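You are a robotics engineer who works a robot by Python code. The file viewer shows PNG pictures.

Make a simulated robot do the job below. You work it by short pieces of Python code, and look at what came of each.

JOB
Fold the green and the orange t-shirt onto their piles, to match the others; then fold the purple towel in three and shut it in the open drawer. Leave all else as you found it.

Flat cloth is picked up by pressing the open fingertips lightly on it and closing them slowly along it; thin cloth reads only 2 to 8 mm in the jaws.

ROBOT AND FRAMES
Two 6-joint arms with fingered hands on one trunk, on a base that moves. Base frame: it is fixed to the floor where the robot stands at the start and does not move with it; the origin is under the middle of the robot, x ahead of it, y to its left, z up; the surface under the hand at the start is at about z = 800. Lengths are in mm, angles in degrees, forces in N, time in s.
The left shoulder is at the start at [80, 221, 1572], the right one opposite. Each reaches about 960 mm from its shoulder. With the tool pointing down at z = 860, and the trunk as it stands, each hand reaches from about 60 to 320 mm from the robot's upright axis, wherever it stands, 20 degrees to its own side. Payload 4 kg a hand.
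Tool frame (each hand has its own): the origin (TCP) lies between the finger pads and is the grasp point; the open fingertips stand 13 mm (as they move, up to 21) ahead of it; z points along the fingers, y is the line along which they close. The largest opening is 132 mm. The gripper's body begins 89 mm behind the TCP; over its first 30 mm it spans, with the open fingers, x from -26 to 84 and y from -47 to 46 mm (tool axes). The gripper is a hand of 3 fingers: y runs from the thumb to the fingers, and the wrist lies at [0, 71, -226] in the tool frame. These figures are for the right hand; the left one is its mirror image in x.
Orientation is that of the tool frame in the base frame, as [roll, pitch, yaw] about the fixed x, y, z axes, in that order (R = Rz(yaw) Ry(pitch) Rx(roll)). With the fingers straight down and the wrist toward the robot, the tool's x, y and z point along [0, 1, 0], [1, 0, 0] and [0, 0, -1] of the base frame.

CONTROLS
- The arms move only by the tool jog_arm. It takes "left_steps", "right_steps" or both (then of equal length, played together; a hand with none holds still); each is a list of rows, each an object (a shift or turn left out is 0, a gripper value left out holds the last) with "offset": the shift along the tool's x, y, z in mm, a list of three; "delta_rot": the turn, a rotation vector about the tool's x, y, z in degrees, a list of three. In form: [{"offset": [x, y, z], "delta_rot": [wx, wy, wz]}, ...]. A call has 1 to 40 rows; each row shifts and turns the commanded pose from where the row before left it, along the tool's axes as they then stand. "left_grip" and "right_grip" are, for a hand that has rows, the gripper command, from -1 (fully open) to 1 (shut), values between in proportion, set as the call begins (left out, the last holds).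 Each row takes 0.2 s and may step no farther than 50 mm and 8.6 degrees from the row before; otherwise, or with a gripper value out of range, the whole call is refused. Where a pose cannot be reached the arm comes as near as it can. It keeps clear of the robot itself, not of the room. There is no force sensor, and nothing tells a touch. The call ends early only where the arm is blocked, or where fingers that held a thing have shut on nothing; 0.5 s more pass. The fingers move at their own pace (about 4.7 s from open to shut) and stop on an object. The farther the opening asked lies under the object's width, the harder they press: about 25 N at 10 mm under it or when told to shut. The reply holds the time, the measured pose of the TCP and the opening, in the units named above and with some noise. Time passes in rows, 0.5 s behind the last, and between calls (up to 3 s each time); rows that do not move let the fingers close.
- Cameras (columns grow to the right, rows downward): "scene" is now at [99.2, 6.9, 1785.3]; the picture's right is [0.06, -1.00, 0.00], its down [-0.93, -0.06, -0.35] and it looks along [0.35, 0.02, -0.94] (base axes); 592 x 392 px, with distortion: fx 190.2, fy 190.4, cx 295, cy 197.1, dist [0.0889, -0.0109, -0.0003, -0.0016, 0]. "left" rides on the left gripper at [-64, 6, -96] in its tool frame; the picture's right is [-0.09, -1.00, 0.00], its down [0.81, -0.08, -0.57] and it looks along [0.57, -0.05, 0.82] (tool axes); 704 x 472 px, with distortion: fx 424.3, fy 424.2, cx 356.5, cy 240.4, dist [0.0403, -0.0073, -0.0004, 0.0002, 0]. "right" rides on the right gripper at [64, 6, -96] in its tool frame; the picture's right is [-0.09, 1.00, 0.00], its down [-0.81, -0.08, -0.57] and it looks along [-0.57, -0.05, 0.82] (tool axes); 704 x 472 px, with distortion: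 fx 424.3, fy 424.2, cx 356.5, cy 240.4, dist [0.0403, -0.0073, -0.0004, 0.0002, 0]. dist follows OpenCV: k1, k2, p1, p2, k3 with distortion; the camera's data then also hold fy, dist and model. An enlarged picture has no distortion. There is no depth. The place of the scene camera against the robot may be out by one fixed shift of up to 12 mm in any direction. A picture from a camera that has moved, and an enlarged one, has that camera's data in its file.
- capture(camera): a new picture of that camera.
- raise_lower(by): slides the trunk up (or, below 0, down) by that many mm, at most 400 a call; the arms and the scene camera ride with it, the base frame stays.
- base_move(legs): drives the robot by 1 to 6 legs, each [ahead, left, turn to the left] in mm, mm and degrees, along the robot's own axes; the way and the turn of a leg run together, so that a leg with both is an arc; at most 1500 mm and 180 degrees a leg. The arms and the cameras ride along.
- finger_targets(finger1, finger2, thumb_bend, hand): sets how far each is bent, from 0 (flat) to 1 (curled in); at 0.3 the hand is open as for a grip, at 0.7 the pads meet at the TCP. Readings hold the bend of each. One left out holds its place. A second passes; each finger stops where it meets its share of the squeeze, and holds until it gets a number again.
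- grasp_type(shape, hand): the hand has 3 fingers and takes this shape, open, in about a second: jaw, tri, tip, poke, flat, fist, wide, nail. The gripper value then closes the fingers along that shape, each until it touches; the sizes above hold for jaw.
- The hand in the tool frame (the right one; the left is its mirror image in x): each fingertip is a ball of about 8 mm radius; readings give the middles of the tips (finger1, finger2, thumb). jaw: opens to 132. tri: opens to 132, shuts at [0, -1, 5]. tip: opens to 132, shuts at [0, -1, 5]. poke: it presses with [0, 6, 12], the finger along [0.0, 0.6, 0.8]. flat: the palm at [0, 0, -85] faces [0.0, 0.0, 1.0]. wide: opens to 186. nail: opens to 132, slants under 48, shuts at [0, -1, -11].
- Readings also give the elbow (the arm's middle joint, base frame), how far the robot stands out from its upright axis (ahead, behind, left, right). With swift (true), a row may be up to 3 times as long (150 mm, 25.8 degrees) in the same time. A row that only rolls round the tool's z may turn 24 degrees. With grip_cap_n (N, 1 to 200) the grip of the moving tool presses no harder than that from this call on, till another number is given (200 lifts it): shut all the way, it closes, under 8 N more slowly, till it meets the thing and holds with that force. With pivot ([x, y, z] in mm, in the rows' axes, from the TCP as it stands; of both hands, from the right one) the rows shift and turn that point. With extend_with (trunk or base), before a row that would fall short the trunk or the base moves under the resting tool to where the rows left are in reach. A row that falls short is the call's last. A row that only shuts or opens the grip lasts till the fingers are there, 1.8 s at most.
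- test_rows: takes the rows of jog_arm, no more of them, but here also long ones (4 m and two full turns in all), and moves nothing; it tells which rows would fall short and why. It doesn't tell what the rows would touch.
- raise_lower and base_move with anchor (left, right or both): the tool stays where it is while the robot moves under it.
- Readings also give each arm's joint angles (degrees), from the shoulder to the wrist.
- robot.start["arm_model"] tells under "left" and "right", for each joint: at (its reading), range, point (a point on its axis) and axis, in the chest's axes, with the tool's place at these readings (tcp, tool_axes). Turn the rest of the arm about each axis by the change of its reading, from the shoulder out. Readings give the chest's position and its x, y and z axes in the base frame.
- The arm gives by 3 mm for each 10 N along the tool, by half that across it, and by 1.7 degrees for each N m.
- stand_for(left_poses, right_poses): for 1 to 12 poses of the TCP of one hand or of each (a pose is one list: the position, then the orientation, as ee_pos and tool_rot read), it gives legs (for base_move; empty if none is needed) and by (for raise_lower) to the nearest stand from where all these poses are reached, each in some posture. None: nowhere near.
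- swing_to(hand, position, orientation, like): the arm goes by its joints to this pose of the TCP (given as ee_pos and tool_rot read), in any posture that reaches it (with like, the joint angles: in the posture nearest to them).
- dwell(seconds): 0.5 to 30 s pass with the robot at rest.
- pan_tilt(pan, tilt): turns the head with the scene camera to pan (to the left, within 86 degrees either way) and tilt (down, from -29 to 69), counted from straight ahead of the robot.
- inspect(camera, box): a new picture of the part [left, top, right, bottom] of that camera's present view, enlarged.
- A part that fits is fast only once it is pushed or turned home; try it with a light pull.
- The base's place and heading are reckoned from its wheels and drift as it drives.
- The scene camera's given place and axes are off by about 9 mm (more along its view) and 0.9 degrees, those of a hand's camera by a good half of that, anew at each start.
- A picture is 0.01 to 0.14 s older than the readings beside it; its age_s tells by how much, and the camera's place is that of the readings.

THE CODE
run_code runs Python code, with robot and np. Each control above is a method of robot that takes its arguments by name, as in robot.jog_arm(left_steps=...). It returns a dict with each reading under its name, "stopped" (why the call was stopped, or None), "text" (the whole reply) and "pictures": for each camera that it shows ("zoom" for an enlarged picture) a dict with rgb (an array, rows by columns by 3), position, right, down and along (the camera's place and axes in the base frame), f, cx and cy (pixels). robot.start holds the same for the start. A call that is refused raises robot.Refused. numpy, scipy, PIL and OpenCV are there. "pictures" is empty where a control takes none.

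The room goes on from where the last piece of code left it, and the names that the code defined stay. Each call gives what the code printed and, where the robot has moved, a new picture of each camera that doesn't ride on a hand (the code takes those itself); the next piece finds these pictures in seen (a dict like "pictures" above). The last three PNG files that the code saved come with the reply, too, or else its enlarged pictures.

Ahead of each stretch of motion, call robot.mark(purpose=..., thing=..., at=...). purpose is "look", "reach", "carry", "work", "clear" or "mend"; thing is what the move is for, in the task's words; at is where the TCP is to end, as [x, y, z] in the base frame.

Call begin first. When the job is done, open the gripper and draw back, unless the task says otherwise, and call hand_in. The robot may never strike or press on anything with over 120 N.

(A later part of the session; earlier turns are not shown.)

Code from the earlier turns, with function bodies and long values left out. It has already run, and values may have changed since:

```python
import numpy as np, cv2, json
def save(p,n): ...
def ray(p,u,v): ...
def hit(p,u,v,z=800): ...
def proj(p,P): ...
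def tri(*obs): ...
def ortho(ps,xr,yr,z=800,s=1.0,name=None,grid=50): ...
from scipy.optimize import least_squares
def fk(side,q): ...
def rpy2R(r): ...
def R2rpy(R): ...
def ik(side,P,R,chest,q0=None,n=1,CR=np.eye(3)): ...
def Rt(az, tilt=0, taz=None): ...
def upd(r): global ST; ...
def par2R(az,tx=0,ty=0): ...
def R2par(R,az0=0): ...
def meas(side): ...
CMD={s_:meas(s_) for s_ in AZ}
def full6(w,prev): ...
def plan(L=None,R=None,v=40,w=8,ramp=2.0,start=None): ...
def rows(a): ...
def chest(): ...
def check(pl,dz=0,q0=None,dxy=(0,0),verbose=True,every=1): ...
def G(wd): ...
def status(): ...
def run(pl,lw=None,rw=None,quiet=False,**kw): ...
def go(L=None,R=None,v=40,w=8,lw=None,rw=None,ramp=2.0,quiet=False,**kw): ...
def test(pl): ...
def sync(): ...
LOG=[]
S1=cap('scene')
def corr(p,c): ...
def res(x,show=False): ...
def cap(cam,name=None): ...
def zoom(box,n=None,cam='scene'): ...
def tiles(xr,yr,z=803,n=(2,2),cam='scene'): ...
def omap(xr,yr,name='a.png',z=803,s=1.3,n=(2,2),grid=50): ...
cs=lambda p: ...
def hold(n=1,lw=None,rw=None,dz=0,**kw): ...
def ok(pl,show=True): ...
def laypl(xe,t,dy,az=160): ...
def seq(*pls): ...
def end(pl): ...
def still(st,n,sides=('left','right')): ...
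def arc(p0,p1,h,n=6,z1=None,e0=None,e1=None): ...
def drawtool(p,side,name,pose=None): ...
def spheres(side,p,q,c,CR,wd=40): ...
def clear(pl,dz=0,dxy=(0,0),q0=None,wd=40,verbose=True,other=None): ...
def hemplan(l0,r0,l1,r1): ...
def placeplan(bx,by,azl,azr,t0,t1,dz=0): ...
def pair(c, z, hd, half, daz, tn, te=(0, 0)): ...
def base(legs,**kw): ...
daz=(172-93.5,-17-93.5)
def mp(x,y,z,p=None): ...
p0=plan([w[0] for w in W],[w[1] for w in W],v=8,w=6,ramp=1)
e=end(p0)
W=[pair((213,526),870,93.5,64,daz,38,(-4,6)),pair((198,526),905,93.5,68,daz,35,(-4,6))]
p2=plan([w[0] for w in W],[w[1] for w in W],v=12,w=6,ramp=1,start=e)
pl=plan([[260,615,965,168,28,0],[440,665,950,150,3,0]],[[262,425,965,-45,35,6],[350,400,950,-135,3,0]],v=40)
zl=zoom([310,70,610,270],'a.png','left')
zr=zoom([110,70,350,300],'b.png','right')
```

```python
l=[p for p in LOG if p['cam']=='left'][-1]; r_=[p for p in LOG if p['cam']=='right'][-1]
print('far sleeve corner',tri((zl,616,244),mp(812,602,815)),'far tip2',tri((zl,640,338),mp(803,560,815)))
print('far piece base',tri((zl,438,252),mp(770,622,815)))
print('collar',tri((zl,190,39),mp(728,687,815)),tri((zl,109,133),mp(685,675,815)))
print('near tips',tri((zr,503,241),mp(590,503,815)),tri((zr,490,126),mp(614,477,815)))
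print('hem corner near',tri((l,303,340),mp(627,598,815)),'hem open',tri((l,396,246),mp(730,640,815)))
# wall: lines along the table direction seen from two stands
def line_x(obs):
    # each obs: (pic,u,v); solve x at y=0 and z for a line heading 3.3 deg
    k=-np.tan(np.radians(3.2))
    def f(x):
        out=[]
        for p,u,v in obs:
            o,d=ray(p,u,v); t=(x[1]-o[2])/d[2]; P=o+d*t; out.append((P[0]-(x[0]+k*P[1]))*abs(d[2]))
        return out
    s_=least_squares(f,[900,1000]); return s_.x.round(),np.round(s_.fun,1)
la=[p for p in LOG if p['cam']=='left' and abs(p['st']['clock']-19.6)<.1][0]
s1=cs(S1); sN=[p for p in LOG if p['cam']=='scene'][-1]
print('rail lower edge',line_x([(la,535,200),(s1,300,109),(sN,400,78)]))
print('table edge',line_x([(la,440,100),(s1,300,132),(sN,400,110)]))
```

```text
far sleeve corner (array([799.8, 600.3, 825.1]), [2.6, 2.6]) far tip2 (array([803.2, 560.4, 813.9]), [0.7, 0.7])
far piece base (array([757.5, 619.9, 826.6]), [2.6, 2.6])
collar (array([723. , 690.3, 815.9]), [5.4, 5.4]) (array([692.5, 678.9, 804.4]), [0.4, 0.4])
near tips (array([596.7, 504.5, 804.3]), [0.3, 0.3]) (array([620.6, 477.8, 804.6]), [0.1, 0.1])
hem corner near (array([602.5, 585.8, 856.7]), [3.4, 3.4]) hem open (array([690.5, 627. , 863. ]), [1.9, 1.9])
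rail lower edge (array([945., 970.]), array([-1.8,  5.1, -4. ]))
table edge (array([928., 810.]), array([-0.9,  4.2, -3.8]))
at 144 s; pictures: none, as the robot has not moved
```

```python
pl=plan([[765,650,900,155,11,0],[787,608,850,155,11,-2],[791,604,820,155,11,-2]],None,v=26)
clear(pl,wd=50,verbose=2)
if ok(pl):
    robot.mark(purpose='reach',thing='orange t-shirt',at=[791,604,820])
    run(pl,lw=48); cap('left','a.png'); hold(9,lw=0); cap('left','b.png'); zoom([220,90,330,175],'c.png')
```

```text
clearance 102 at row 9 of 10 parts [23, 5] ikerr 0.0 at 0
   left [  1.  31.  41.  24. -79. 135.] [ 12.  40.  82.  31. -37. 142.]
   right [-24.  23.  94.  12. -77. 160.] [-24.  23.  94.  12. -77. 160.]
left pose [790.2, 603.5, 822.3, 154.9, 10.9, -1.9] d [-0.8, -0.5, 2.3, -0.1, -0.1, 0.1] w 48.0 bend [0.56, 0.56, 0.55] q [1.0, 39.0, 43.0, 30.0, -38.0, 136.0]
right pose [603.9, 439.4, 951.0, -135.5, 3.0, -0.2] d [-1.6, -0.4, 0.8, 0.0, 0.1, 0.1] w 50.5 bend [0.55, 0.55, 0.55] q [-24.0, 23.0, 95.0, 12.0, -77.0, 160.0]
t 146.3 chest [5.6, 409.2, 1381.8] base [-0.0, 409.2, -0.2]
left pose [790.3, 603.6, 820.8, 155.0, 11.0, -1.9] d [-0.7, -0.4, 0.8, 0.0, 0.0, 0.1] w 0.0 bend [0.73, 0.73, 0.7] q [1.0, 39.0, 44.0, 30.0, -38.0, 136.0]
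right pose [604.4, 439.4, 950.8, -135.5, 3.0, -0.2] d [-1.1, -0.4, 0.6, 0.0, 0.1, 0.1] w 50.5 bend [0.55, 0.55, 0.55] q [-24.0, 23.0, 95.0, 12.0, -77.0, 160.0]
t 151.3 chest [6.4, 409.3, 1381.6] base [0.1, 409.2, -0.2]
at 151 s; pictures: scene, a.png, b.png, c.png
```

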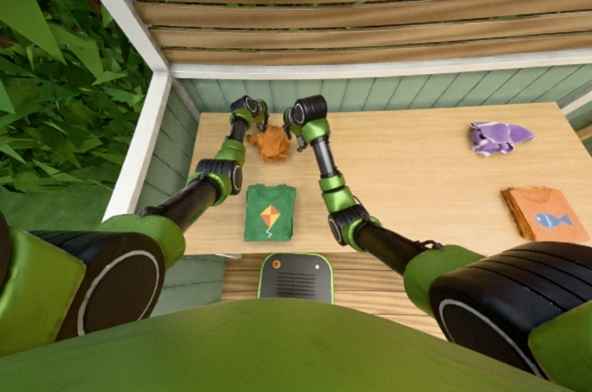

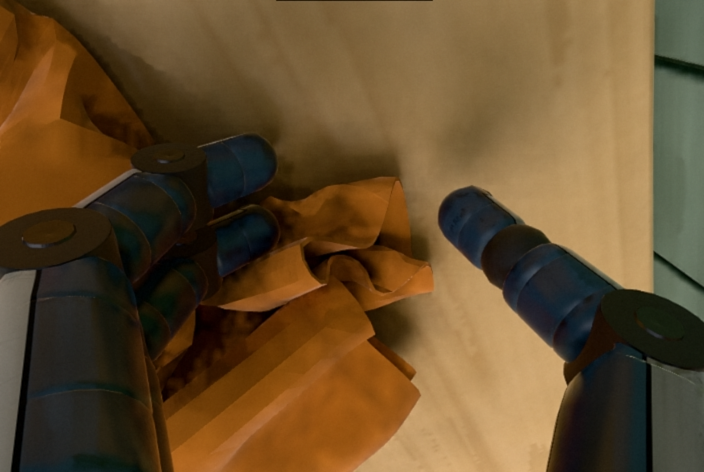

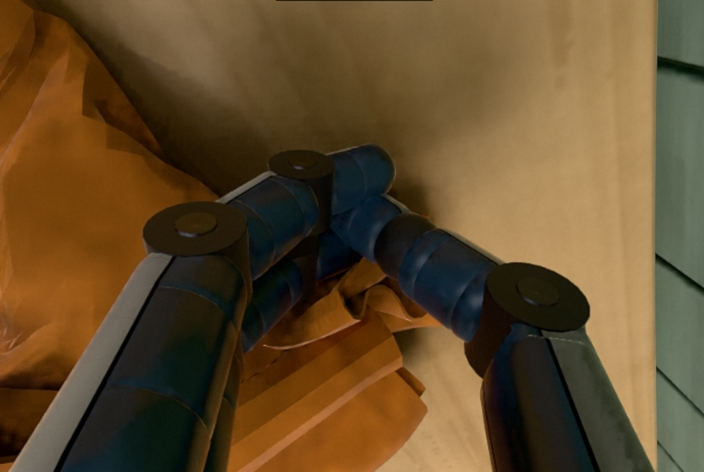

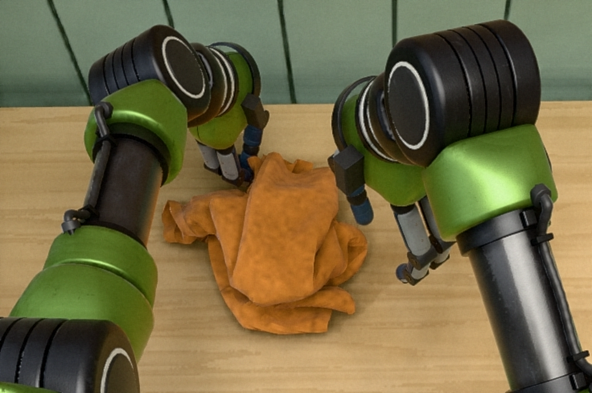

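```python
go([[786,612,862,155,11,-2]],None,v=16)
l=cap('left','a.png'); zoom([220,90,330,175],'c.png');
```

```text
left pose [784.6, 611.9, 862.6, 155.0, 11.0, -1.9] d [-1.4, -0.1, 0.6, 0.0, 0.0, 0.1] w 0.0 bend [0.73, 0.73, 0.7] q [2.0, 36.0, 56.0, 26.0, -46.0, 142.0]
right pose [604.4, 439.4, 950.8, -135.5, 3.0, -0.2] d [-1.1, -0.4, 0.6, 0.0, 0.1, 0.1] w 50.5 bend [0.55, 0.55, 0.55] q [-24.0, 23.0, 95.0, 12.0, -77.0, 160.0]
t 152.7 chest [6.3, 409.3, 1381.6] base [0.1, 409.2, -0.2]
at 153 s; pictures: scene, a.png, c.png
```

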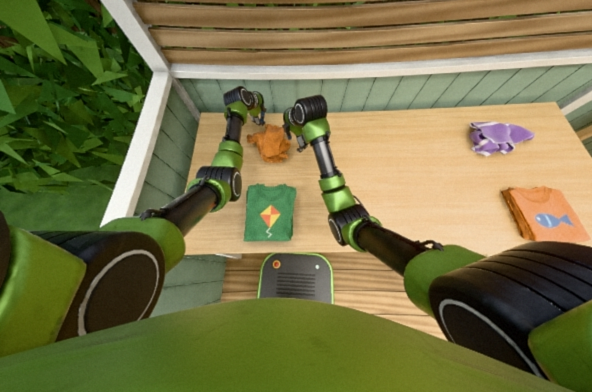

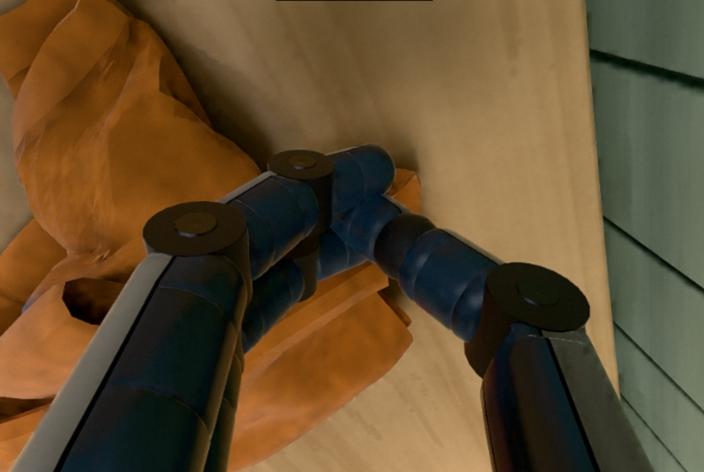

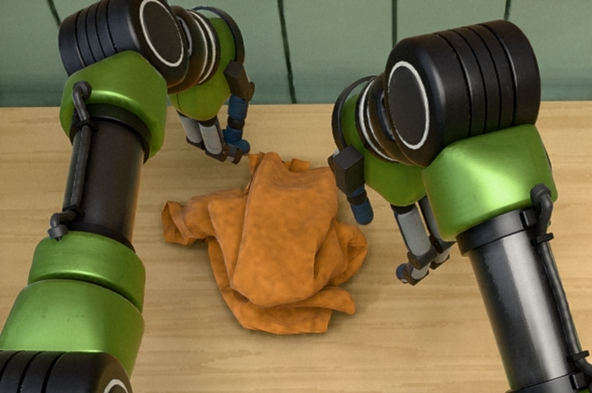

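```python
robot.mark(purpose='mend',thing='orange t-shirt',at=[790,590,818])
la=[p for p in LOG if p['cam']=='left' and abs(p['st']['clock']-146.3)<.1][0]
hold(8,lw=50,quiet=True)
l=cap('left','a.png'); zl=zoom([220,130,500,400],'b.png','left'); zs=zoom([245,112,295,150],'c.png')
```

```text
at 156 s; pictures: scene, a.png, b.png, c.png
```

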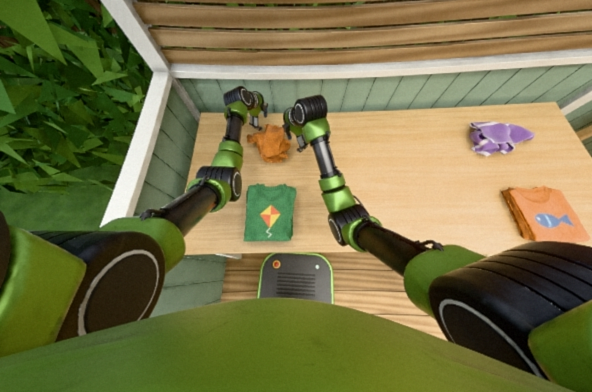

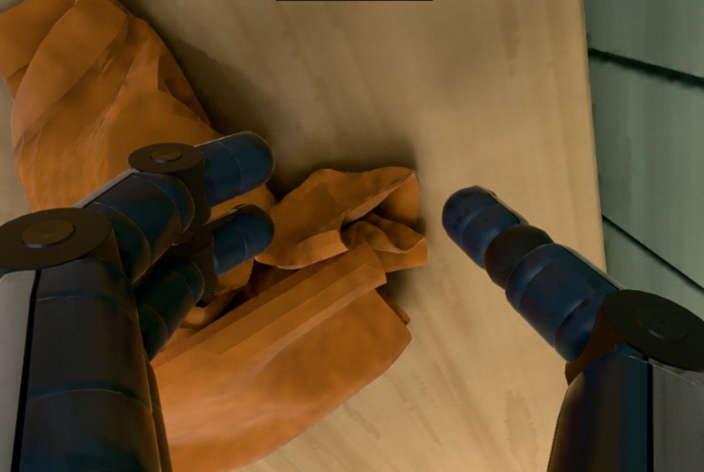

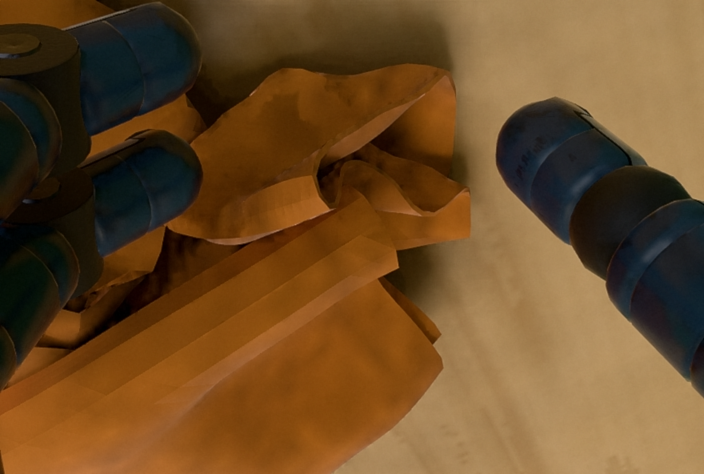

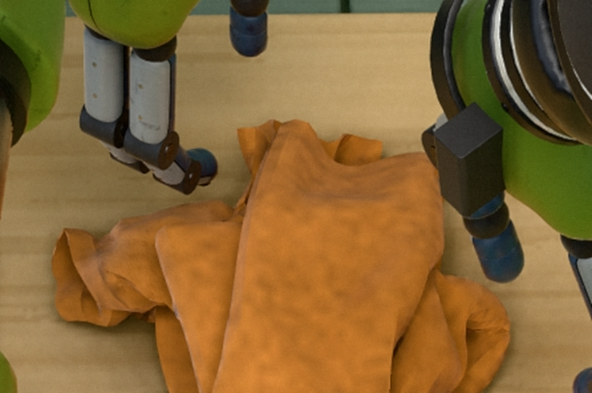

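```python
print('A',tri((l,415,170),(la,400,178)),tri((l,415,170),(zs,237,130)))
print('B',tri((l,427,238),(la,431,263)),tri((l,427,238),(zs,345,134)),tri((l,427,266),(zs,382,143)))
print('ruffle',tri((l,342,238),(la,305,240)),tri((l,342,238),(zs,273,121)))
print('hem corner',tri((l,366,242),(la,335,280)),tri((l,385,280),(la,373,333)),tri((l,385,280),(zs,300,121)))
print('base',tri((l,322,169),(zs,252,177)), hit(l,322,169,803), hit(l,415,170,803), hit(l,265,215,810))
```

```text
A (array([793.6, 654.4, 913.7]), [6.6, 6.6]) (array([804.2, 603.1, 825.1]), [7.4, 7.4])
B (array([824.3, 454.3, 685. ]), [2.0, 2.0]) (array([807.3, 556.1, 813.4]), [0.6, 0.6]) (array([803.9, 538.2, 811.3]), [0.1, 0.1])
ruffle (array([784.6, 647.4, 907.6]), [9.1, 9.1]) (array([779.3, 588.8, 844.4]), [6.0, 6.0])
hem corner (array([779.7, 589.7, 835.9]), [6.3, 6.3]) (array([779.8, 545.1, 813.5]), [3.8, 3.8]) (array([783.5, 571.9, 847.2]), [0.1, 0.1])
base (array([779.2, 602.1, 809.4]), [3.1, 3.1]) [777.10735436 601.94934625 803.        ] [813.46252245 584.37415106 803.        ] [748.46835059 596.40995467 810.        ]
at 156 s; pictures: none, as the robot has not moved
```

```python
pl=plan([[760,660,885,158,6,0],[712,674,865,162,0,0],[709,672,816,162,0,0]],None,v=26)
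clear(pl,wd=64,verbose=2)
if ok(pl):
    robot.mark(purpose='reach',thing='orange t-shirt',at=[709,672,816])
    run(pl,lw=64,quiet=True); cap('left','a.png'); hold(11,lw=0); cap('left','b.png'); zoom([220,90,330,175],'c.png')
```

```text
clearance 101 at row 0 of 9 parts [6, 15] ikerr 0.0 at 7
   left [  2.  30.  53.  18. -62. 141.] [  7.  37.  68.  27. -45. 152.]
   right [-24.  23.  94.  12. -77. 160.] [-24.  23.  94.  12. -77. 160.]
left pose [708.0, 671.8, 818.3, 162.0, 0.3, -0.2] d [-1.0, -0.2, 2.3, 0.0, 0.3, -0.2] w 0.0 bend [0.72, 0.71, 0.69] q [7.0, 29.0, 63.0, 19.0, -56.0, 150.0]
right pose [604.3, 439.5, 950.9, -135.5, 3.0, -0.2] d [-1.2, -0.3, 0.7, 0.0, 0.1, 0.1] w 50.5 bend [0.55, 0.55, 0.55] q [-24.0, 23.0, 95.0, 12.0, -77.0, 160.0]
t 163.0 chest [5.9, 409.4, 1381.6] base [0.1, 409.2, -0.2]
at 163 s; pictures: scene, a.png, b.png, c.png
```

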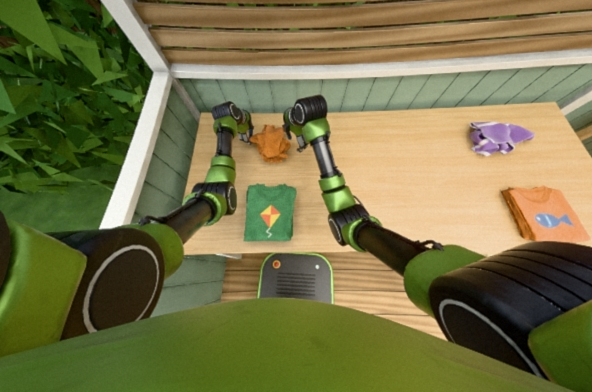

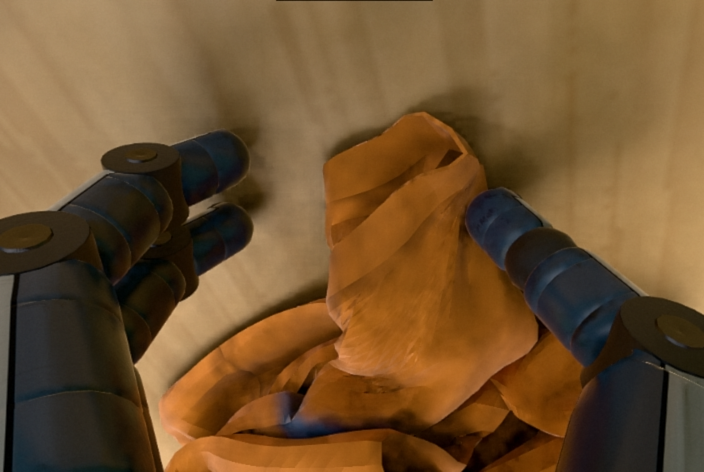

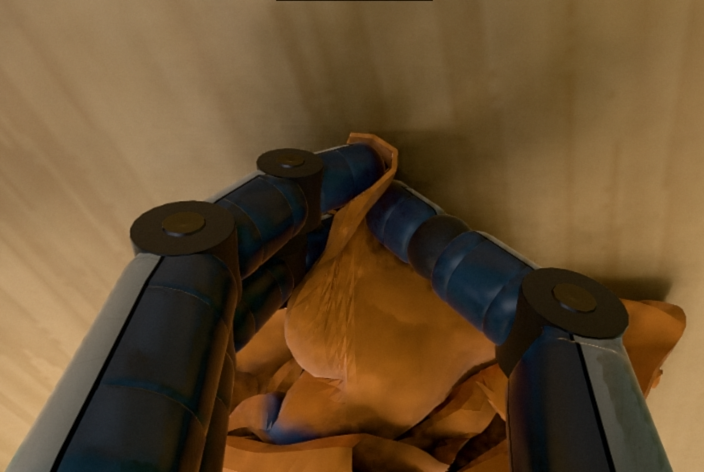

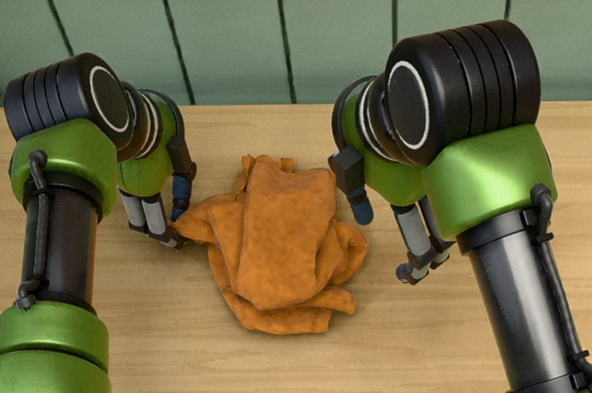

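```python
pl=plan([[708,665,900,162,4,0],[700,610,1100,160,22,0],[690,560,1325,158,42,0]],[[590,400,965,-135,3,0],[560,310,1000,-140,8,0],[540,220,1020,-145,12,0]],v=36)
clear(pl,verbose=2)
if ok(pl):
    robot.mark(purpose='work',thing='orange t-shirt',at=[690,560,1325])
    run(pl); cap('left','a.png'); cap('right','b.png'); zoom([170,0,370,170],'c.png')
```

```text
clearance 137 at row 0 of 17 parts [6, 15] ikerr 0.0 at 12
   left [ -6.  26.  60.   8. -84. 149.] [  7.  42. 122.  19. -55. 163.]
   right [-24.   7.  93.  12. -89. 150.] [  1.  23. 127.  22. -77. 160.]
left pose [687.3, 559.0, 1325.9, 158.0, 42.1, 0.2] d [-2.7, -1.0, 0.9, 0.0, 0.1, 0.2] w 0.0 bend [0.72, 0.71, 0.69] q [-6.0, 42.0, 123.0, 8.0, -85.0, 163.0]
right pose [539.4, 218.6, 1020.3, -145.0, 12.1, 0.0] d [-0.6, -1.4, 0.3, 0.0, 0.1, 0.0] w 50.5 bend [0.55, 0.55, 0.55] q [2.0, 7.0, 128.0, 23.0, -89.0, 150.0]
t 167.5 chest [5.6, 408.3, 1381.7] base [0.1, 409.2, -0.2]
at 168 s; pictures: scene, a.png, b.png, c.png
```

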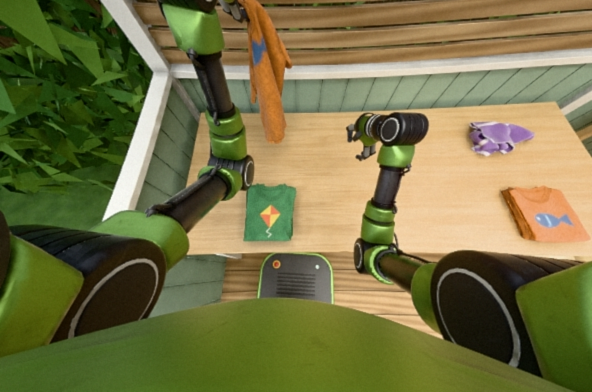

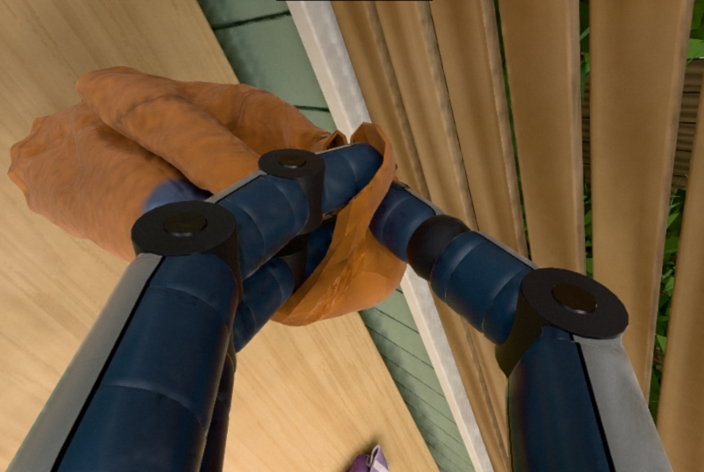

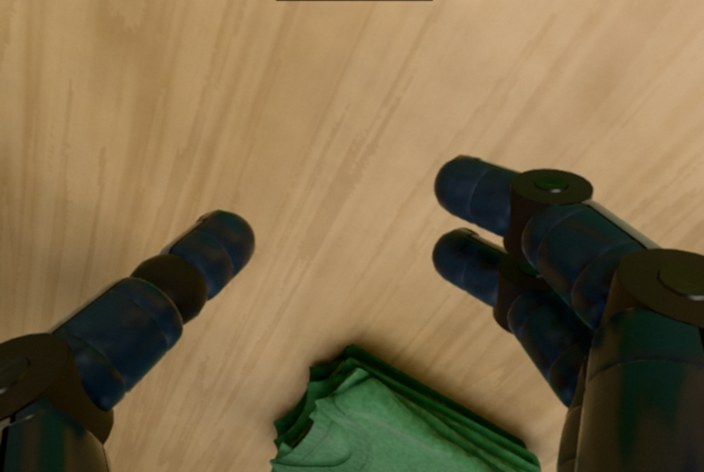

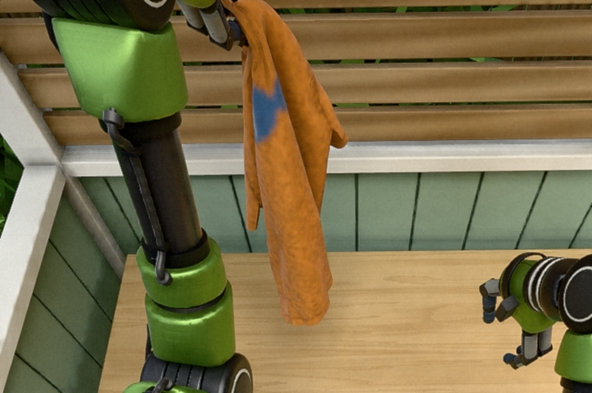

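```python
robot.mark(purpose='carry',thing='orange t-shirt',at=[400,60,826])
base([[5,-385,0.2]])
pz=zoom([190,0,350,170],'c.png')
pl=plan([[770,80,1290,146,42,0],[690,70,1190,146,34,0],[540,66,1000,144,24,0],[430,64,870,142,18,0],[390,64,832,140,15,0]],
        [[535,-200,1015,-146,12,0],[520,-230,1005,-147,12,0],[500,-240,985,-148,10,0],[480,-230,960,-148,8,0],[470,-220,950,-148,6,0]],v=34)
clear(pl,verbose=2); print(ok(pl))
```

```text
left pose [692.0, 187.1, 1325.5, 158.3, 42.1, 0.3] d [0.0, 0.0, 0.0, 0.0, 0.0, 0.0] w 0.0 bend [0.72, 0.71, 0.69] q [-6.0, 42.0, 123.0, 8.0, -85.0, 163.0]
right pose [544.6, -154.5, 1020.8, -144.8, 12.1, -0.1] d [0.0, 0.0, 0.0, 0.0, 0.0, 0.0] w 50.5 bend [0.55, 0.55, 0.55] q [2.0, 7.0, 128.0, 23.0, -89.0, 150.0]
t 170.7 chest [10.5, 33.7, 1381.7] base [8.7, 32.1, 0.2]
clearance 199 at row 17 of 24 parts [6, 6] ikerr 3.2 at 24
   left [-35. -22. 103.  -4. -84. 154.] [ -6.  46. 126.   8. -47. 172.]
   right [  1.  -5. 128.  22. -90. 141.] [ 16.   7. 130.  31. -88. 150.]
left hand would fall short: row 23 (row 23: joint 6 at its end (1 is at the shoulder); short by 10.0 mm and 0.0 degrees; the last pose is in reach with the trunk moved by -100.0 mm; with extend_with the robot looks for a place from which the rows are in reach)
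False
at 171 s; pictures: scene, c.png
```

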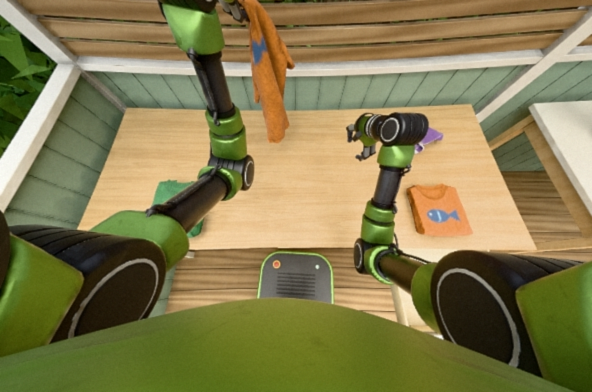

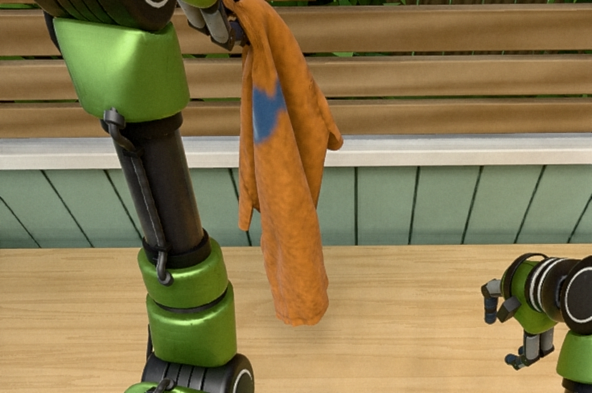

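```python
pl=plan([[775,110,1290,150,42,0],[700,90,1195,148,34,0],[550,80,1005,142,24,0],[440,76,875,136,18,0],[395,75,832,130,15,0]],
        [[535,-175,1015,-146,12,0],[520,-200,1005,-147,12,0],[500,-210,985,-148,10,0],[480,-210,960,-148,8,0],[470,-200,950,-148,6,0]],v=34)
if ok(pl):
    run(pl); cap('left','a.png'); cap('right','b.png'); omap((300,900),(-250,350),'c.png',z=810,s=1.5)
```

```text
left pose [395.7, 73.4, 831.3, 130.0, 15.2, -0.1] d [0.7, -1.6, -0.7, -0.0, 0.2, -0.1] w 0.0 bend [0.72, 0.71, 0.72] q [-31.0, -22.0, 121.0, 8.0, -49.0, 154.0]
right pose [470.0, -201.7, 949.6, -147.8, 6.2, 0.0] d [0.0, -1.7, -0.4, 0.2, 0.2, 0.0] w 50.5 bend [0.55, 0.55, 0.55] q [10.0, -6.0, 131.0, 26.0, -86.0, 145.0]
t 180.4 chest [8.2, 30.7, 1381.7] base [8.7, 31.8, 0.2]
at 181 s; pictures: scene, a.png, b.png, c.png
```

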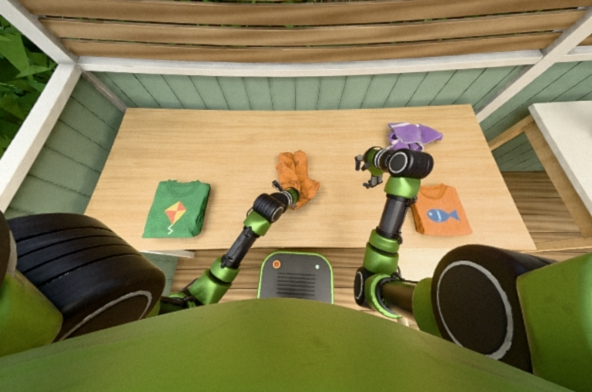

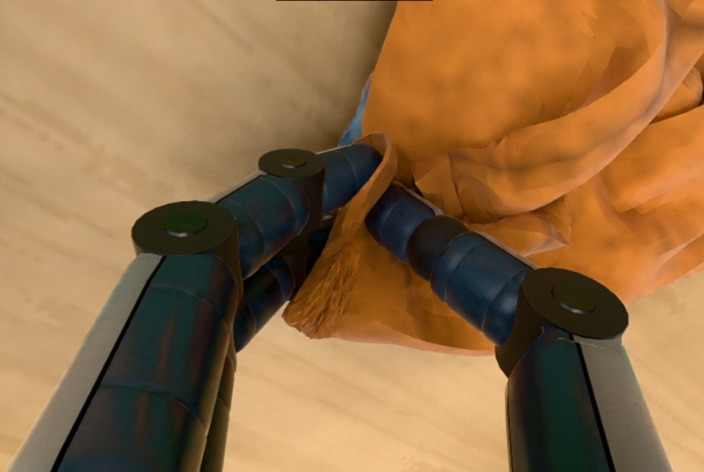

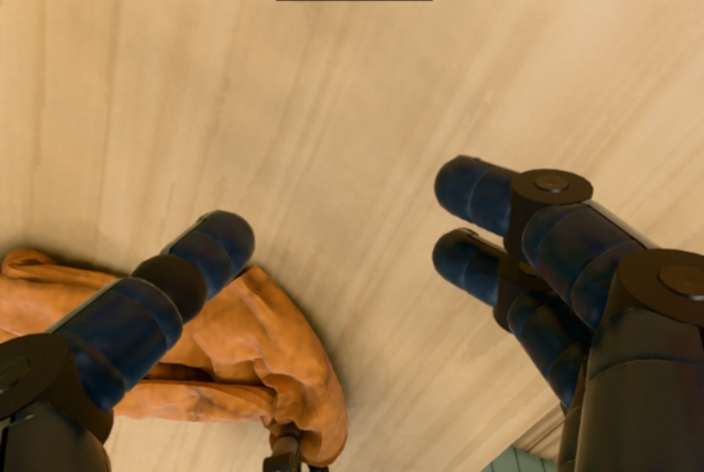

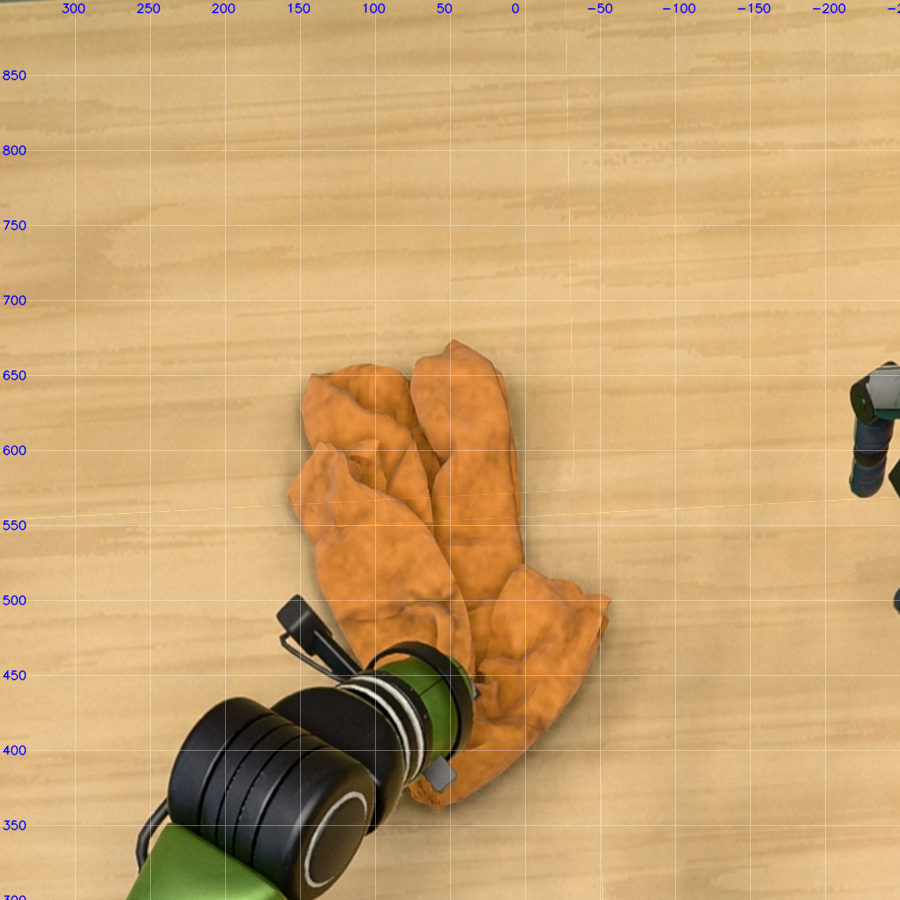

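```python
robot.mark(purpose='clear',thing='orange t-shirt',at=[395,100,900])
p0=still(CMD,4)
p1=plan([[385,85,865,130,15,0],[450,190,935,135,8,0],[585,215,915,140,0,0]],[[470,-195,950,-148,6,0],[480,-160,935,-145,3,0],[490,-125,910,-140,0,0]],v=36)
pl=seq(p0,p1); clear(pl,verbose=2)
if ok(pl):
    run(pl,lw=46,rw=46); l=cap('left','a.png'); r_=cap('right','b.png'); T=omap((330,710),(-120,230),'c.png',z=815,s=2.6,n=(1,1),grid=50)
```

```text
clearance 206 at row 6 of 16 parts [5, 6] ikerr 0.0 at 13
   left [-30. -23. 102.  10. -86. 141.] [  1.  13. 134.  27. -50. 153.]
   right [ -3.  -5. 119.  22. -86. 146.] [  9.  -1. 130.  25. -85. 149.]
left pose [585.2, 212.8, 915.4, 140.0, -0.1, 0.1] d [0.2, -2.2, 0.4, 0.0, -0.1, 0.1] w 47.0 bend [0.56, 0.56, 0.56] q [0.0, 13.0, 104.0, 25.0, -84.0, 144.0]
right pose [489.8, -126.1, 909.6, -140.0, -0.0, -0.1] d [-0.2, -1.1, -0.4, -0.0, -0.0, -0.1] w 45.2 bend [0.56, 0.56, 0.56] q [-3.0, -2.0, 120.0, 23.0, -85.0, 148.0]
t 185.2 chest [9.8, 31.0, 1381.7] base [8.7, 31.8, 0.2]
at 185 s; pictures: scene, a.png, b.png, c.png
```

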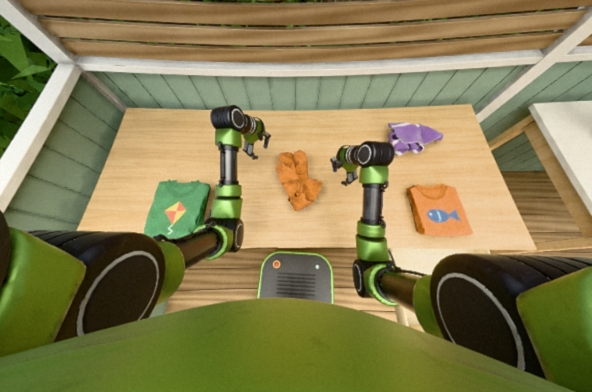

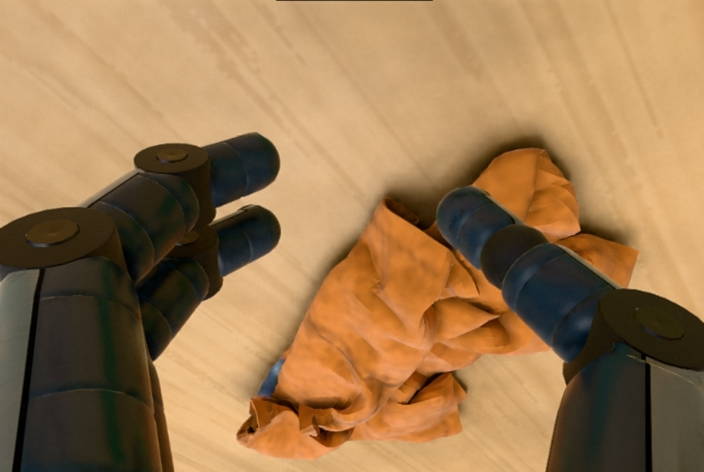

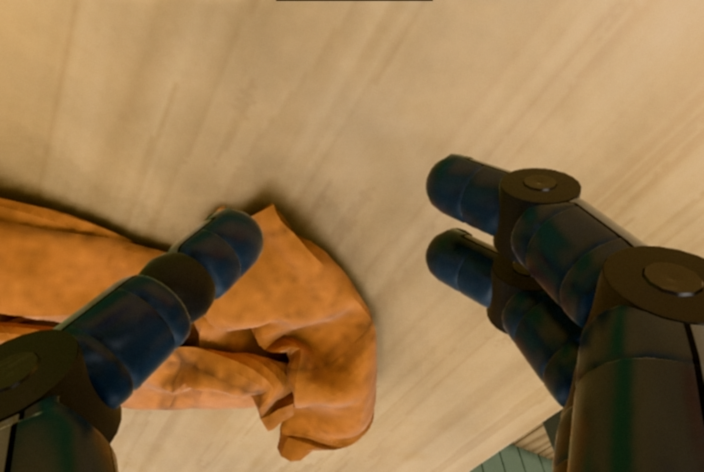

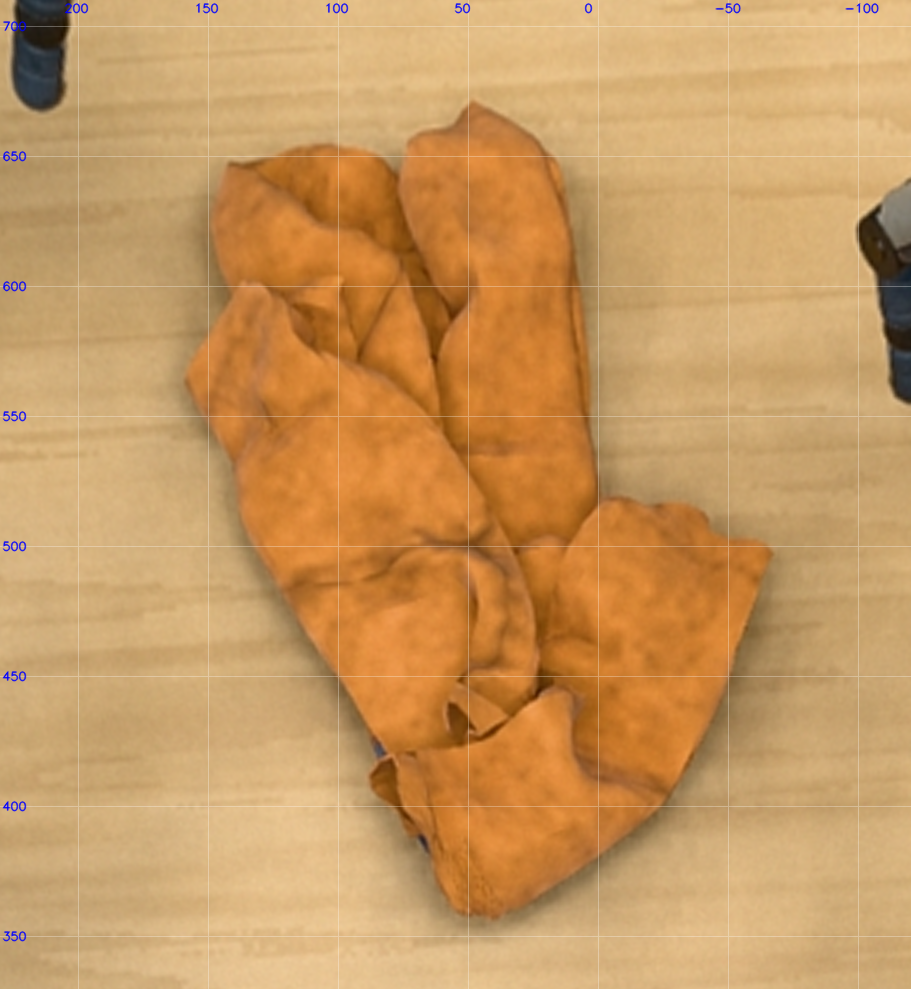

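```python
zl=zoom([280,140,560,460],'a.png','left'); zr=zoom([150,170,400,470],'b.png','right')
print('R cuff corner',tri((r_,273,204),mp(498,-66,815)))
print('L cuff 1',tri((l,385,198),mp(563,158,815)),'L cuff 2',tri((l,450,248),mp(601,135,815)),'L3',tri((l,416,333),mp(572,105,815)),'L4',tri((l,501,317),mp(603,99,815)))
```

```text
R cuff corner (array([497.4, -66.8, 814.1]), [1.2, 1.2])
L cuff 1 (array([566.1, 159.2, 809.2]), [0.3, 0.3]) L cuff 2 (array([585.6, 131.5, 840.3]), [0.2, 0.2]) L3 (array([547. , 101.7, 856.5]), [0.9, 0.9]) L4 (array([585. ,  92.4, 854.8]), [6.6, 6.6])
at 185 s; pictures: a.png, b.png
```

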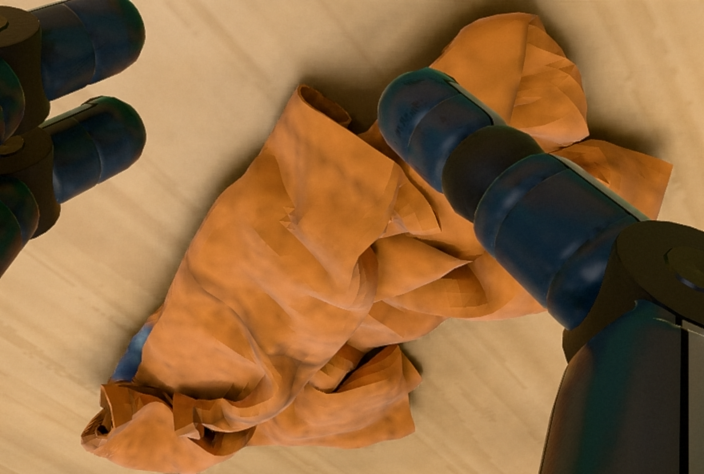

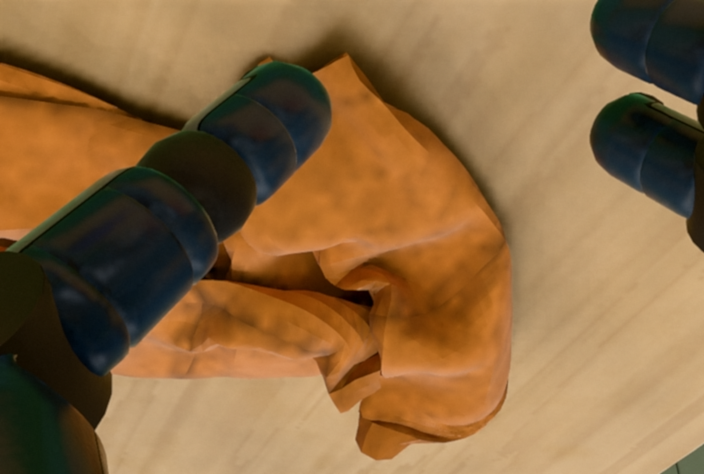

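```python
gl=[566,149,825,110,9,-27]; gr=[484,-48,814,-120,0,0]
pl=plan([[562,172,865,115,8,-22],gl],[[484,-52,860,-123,0,0],gr],v=22,w=6)
clear(pl,verbose=2)
if ok(pl):
    robot.mark(purpose='reach',thing='orange t-shirt',at=gl[:3])
    run(pl,lw=42,rw=46); cap('left','a.png'); hold(9,lw=0,rw=0); cap('left','b.png'); cap('right','c.png')
```

```text
clearance 115 at row 10 of 10 parts [15, 15] ikerr 0.0 at 0
   left [  1.   7.  84.  25. -84.  97.] [  9.  13. 103.  68. -80. 143.]
   right [-13.  -1. 103.  22. -85. 132.] [ -3.  -0. 119.  29. -74. 148.]
left pose [566.7, 147.8, 826.0, 110.2, 9.1, -26.8] d [0.7, -1.2, 1.0, 0.2, 0.1, 0.2] w 43.0 bend [0.58, 0.58, 0.57] q [7.0, 7.0, 86.0, 67.0, -80.0, 98.0]
right pose [484.3, -48.8, 815.7, -120.2, 0.2, 0.1] d [0.3, -0.8, 1.7, -0.2, 0.2, 0.1] w 45.0 bend [0.56, 0.56, 0.56] q [-12.0, -2.0, 104.0, 29.0, -74.0, 132.0]
t 187.6 chest [8.4, 31.4, 1381.9] base [8.7, 31.8, 0.2]
left pose [566.7, 147.8, 825.2, 110.2, 9.1, -26.8] d [0.7, -1.2, 0.2, 0.2, 0.1, 0.2] w 0.0 bend [0.74, 0.7, 0.7] q [7.0, 7.0, 86.0, 67.0, -80.0, 98.0]
right pose [484.5, -48.6, 815.4, -120.2, 0.1, 0.0] d [0.5, -0.6, 1.4, -0.2, 0.1, 0.0] w 0.0 bend [0.72, 0.72, 0.68] q [-12.0, -2.0, 104.0, 29.0, -75.0, 132.0]
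t 192.2 chest [9.1, 31.4, 1381.7] base [8.7, 31.8, 0.2]
at 193 s; pictures: scene, a.png, b.png, c.png
```

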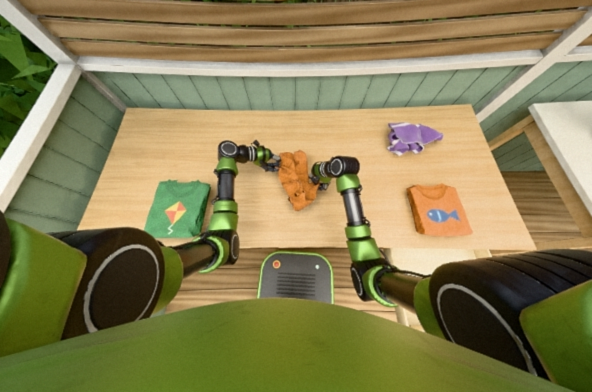

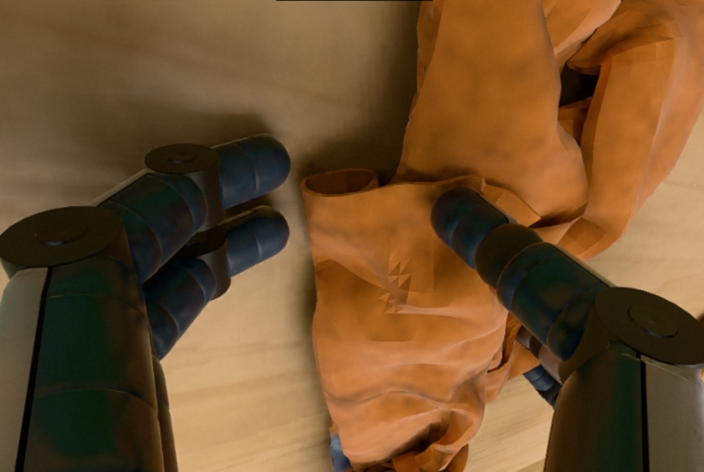

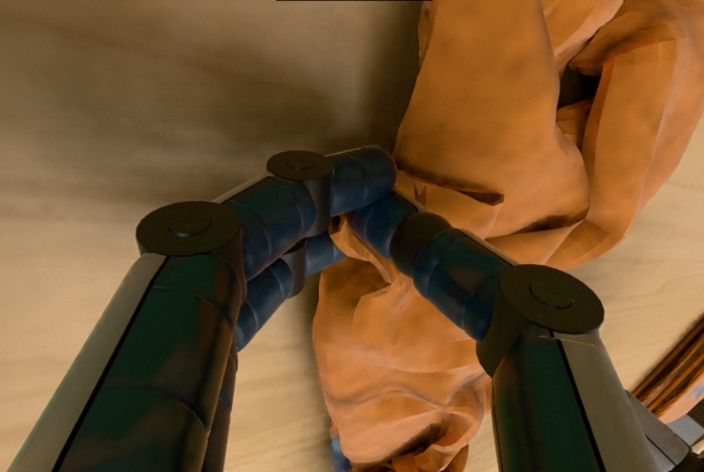

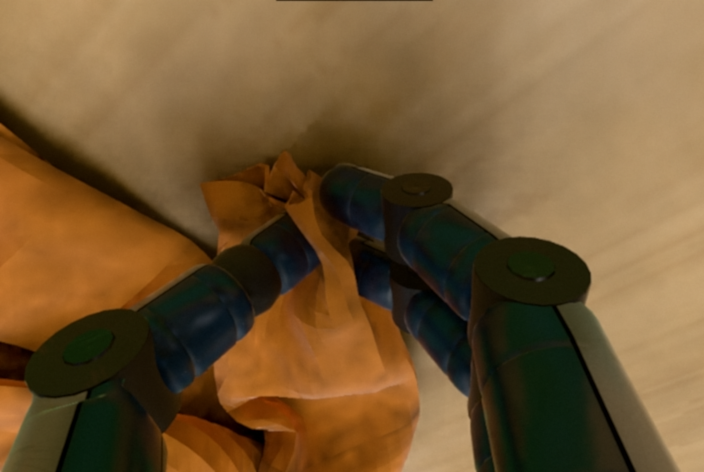

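```python
robot.mark(purpose='work',thing='orange t-shirt',at=[680,240,1250])
pl=plan([[562,165,870,113,9,-24],[555,205,980,125,14,-15]],[[488,-60,865,-120,2,2],[540,-125,980,-125,14,10]],v=24,w=6)
clear(pl,verbose=2)
if ok(pl):
    run(pl); cap('left','a.png'); cap('right','b.png'); zoom([210,90,380,230],'c.png')
```

```text
clearance 115 at row 0 of 11 parts [15, 15] ikerr 0.0 at 4
   left [  8.   6.  84.  51. -86.  97.] [ 10.   8. 117.  68. -80. 128.]
   right [-13.  -1. 103.  29. -86. 131.] [  5.   4. 121.  43. -74. 133.]
left pose [555.3, 203.3, 980.2, 125.1, 14.2, -14.8] d [0.3, -1.7, 0.2, 0.1, 0.2, 0.2] w 0.0 bend [0.74, 0.7, 0.7] q [9.0, 5.0, 118.0, 50.0, -86.0, 129.0]
right pose [540.2, -126.7, 979.4, -125.0, 14.3, 9.9] d [0.2, -1.7, -0.6, -0.0, 0.3, -0.1] w 0.0 bend [0.72, 0.72, 0.68] q [5.0, 3.0, 122.0, 44.0, -86.0, 131.0]
t 195.3 chest [9.5, 31.0, 1381.7] base [8.7, 31.8, 0.2]
at 196 s; pictures: scene, a.png, b.png, c.png
```

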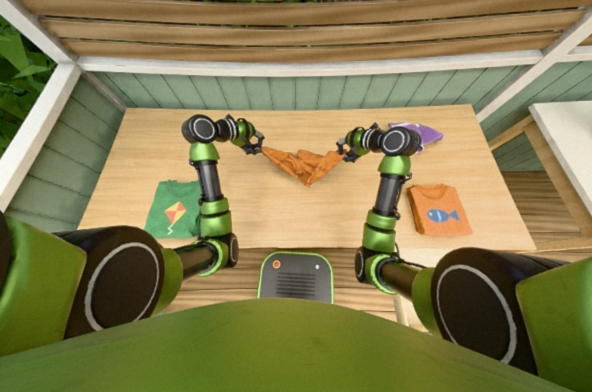

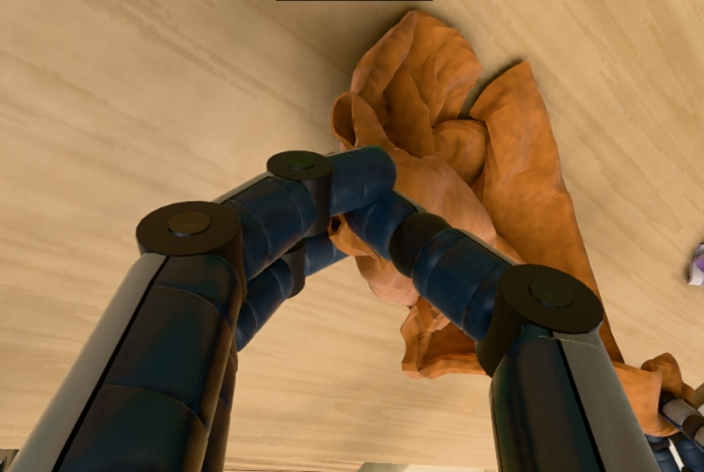

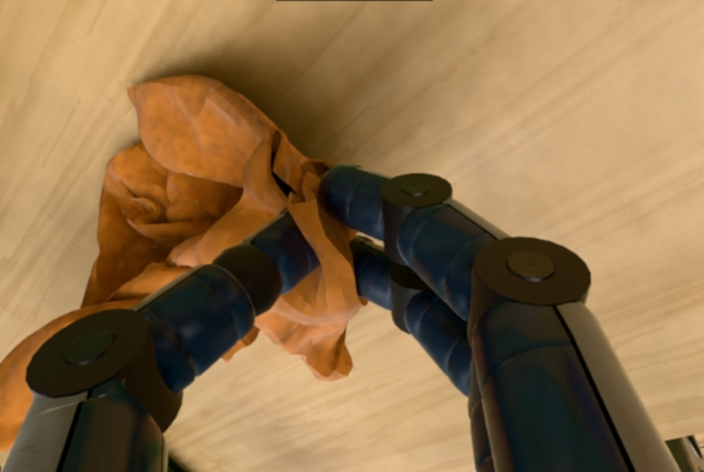

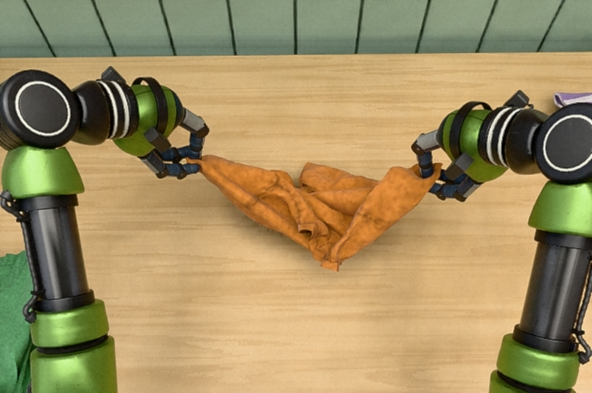

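```python
pl=plan([[610,225,1130,135,24,-12],[690,235,1275,142,34,-10]],[[610,-145,1130,-135,24,10],[700,-155,1275,-142,34,10]],v=28,w=6)
clear(pl,verbose=2)
if ok(pl):
    run(pl); cap('left','a.png'); cap('right','b.png'); zoom([200,0,390,170],'c.png')
```

```text
clearance 232 at row 0 of 15 parts [15, 15] ikerr 0.0 at 0
   left [  8.   6. 117.  37. -90. 128.] [ 10.  40. 124.  51. -86. 153.]
   right [  5.   4. 115.  34. -89. 131.] [  6.  41. 126.  43. -86. 153.]
left pose [690.0, 232.6, 1275.2, 141.8, 33.9, -9.8] d [0.0, -2.4, 0.2, -0.2, -0.1, 0.2] w 0.0 bend [0.74, 0.7, 0.7] q [7.0, 40.0, 118.0, 36.0, -89.0, 154.0]
right pose [699.5, -156.6, 1274.1, -142.0, 34.0, 10.0] d [-0.5, -1.6, -0.9, 0.0, -0.0, 0.0] w 0.0 bend [0.72, 0.72, 0.68] q [6.0, 40.0, 117.0, 35.0, -87.0, 154.0]
t 202.5 chest [11.4, 31.0, 1381.7] base [8.7, 31.8, 0.2]
at 203 s; pictures: scene, a.png, b.png, c.png
```

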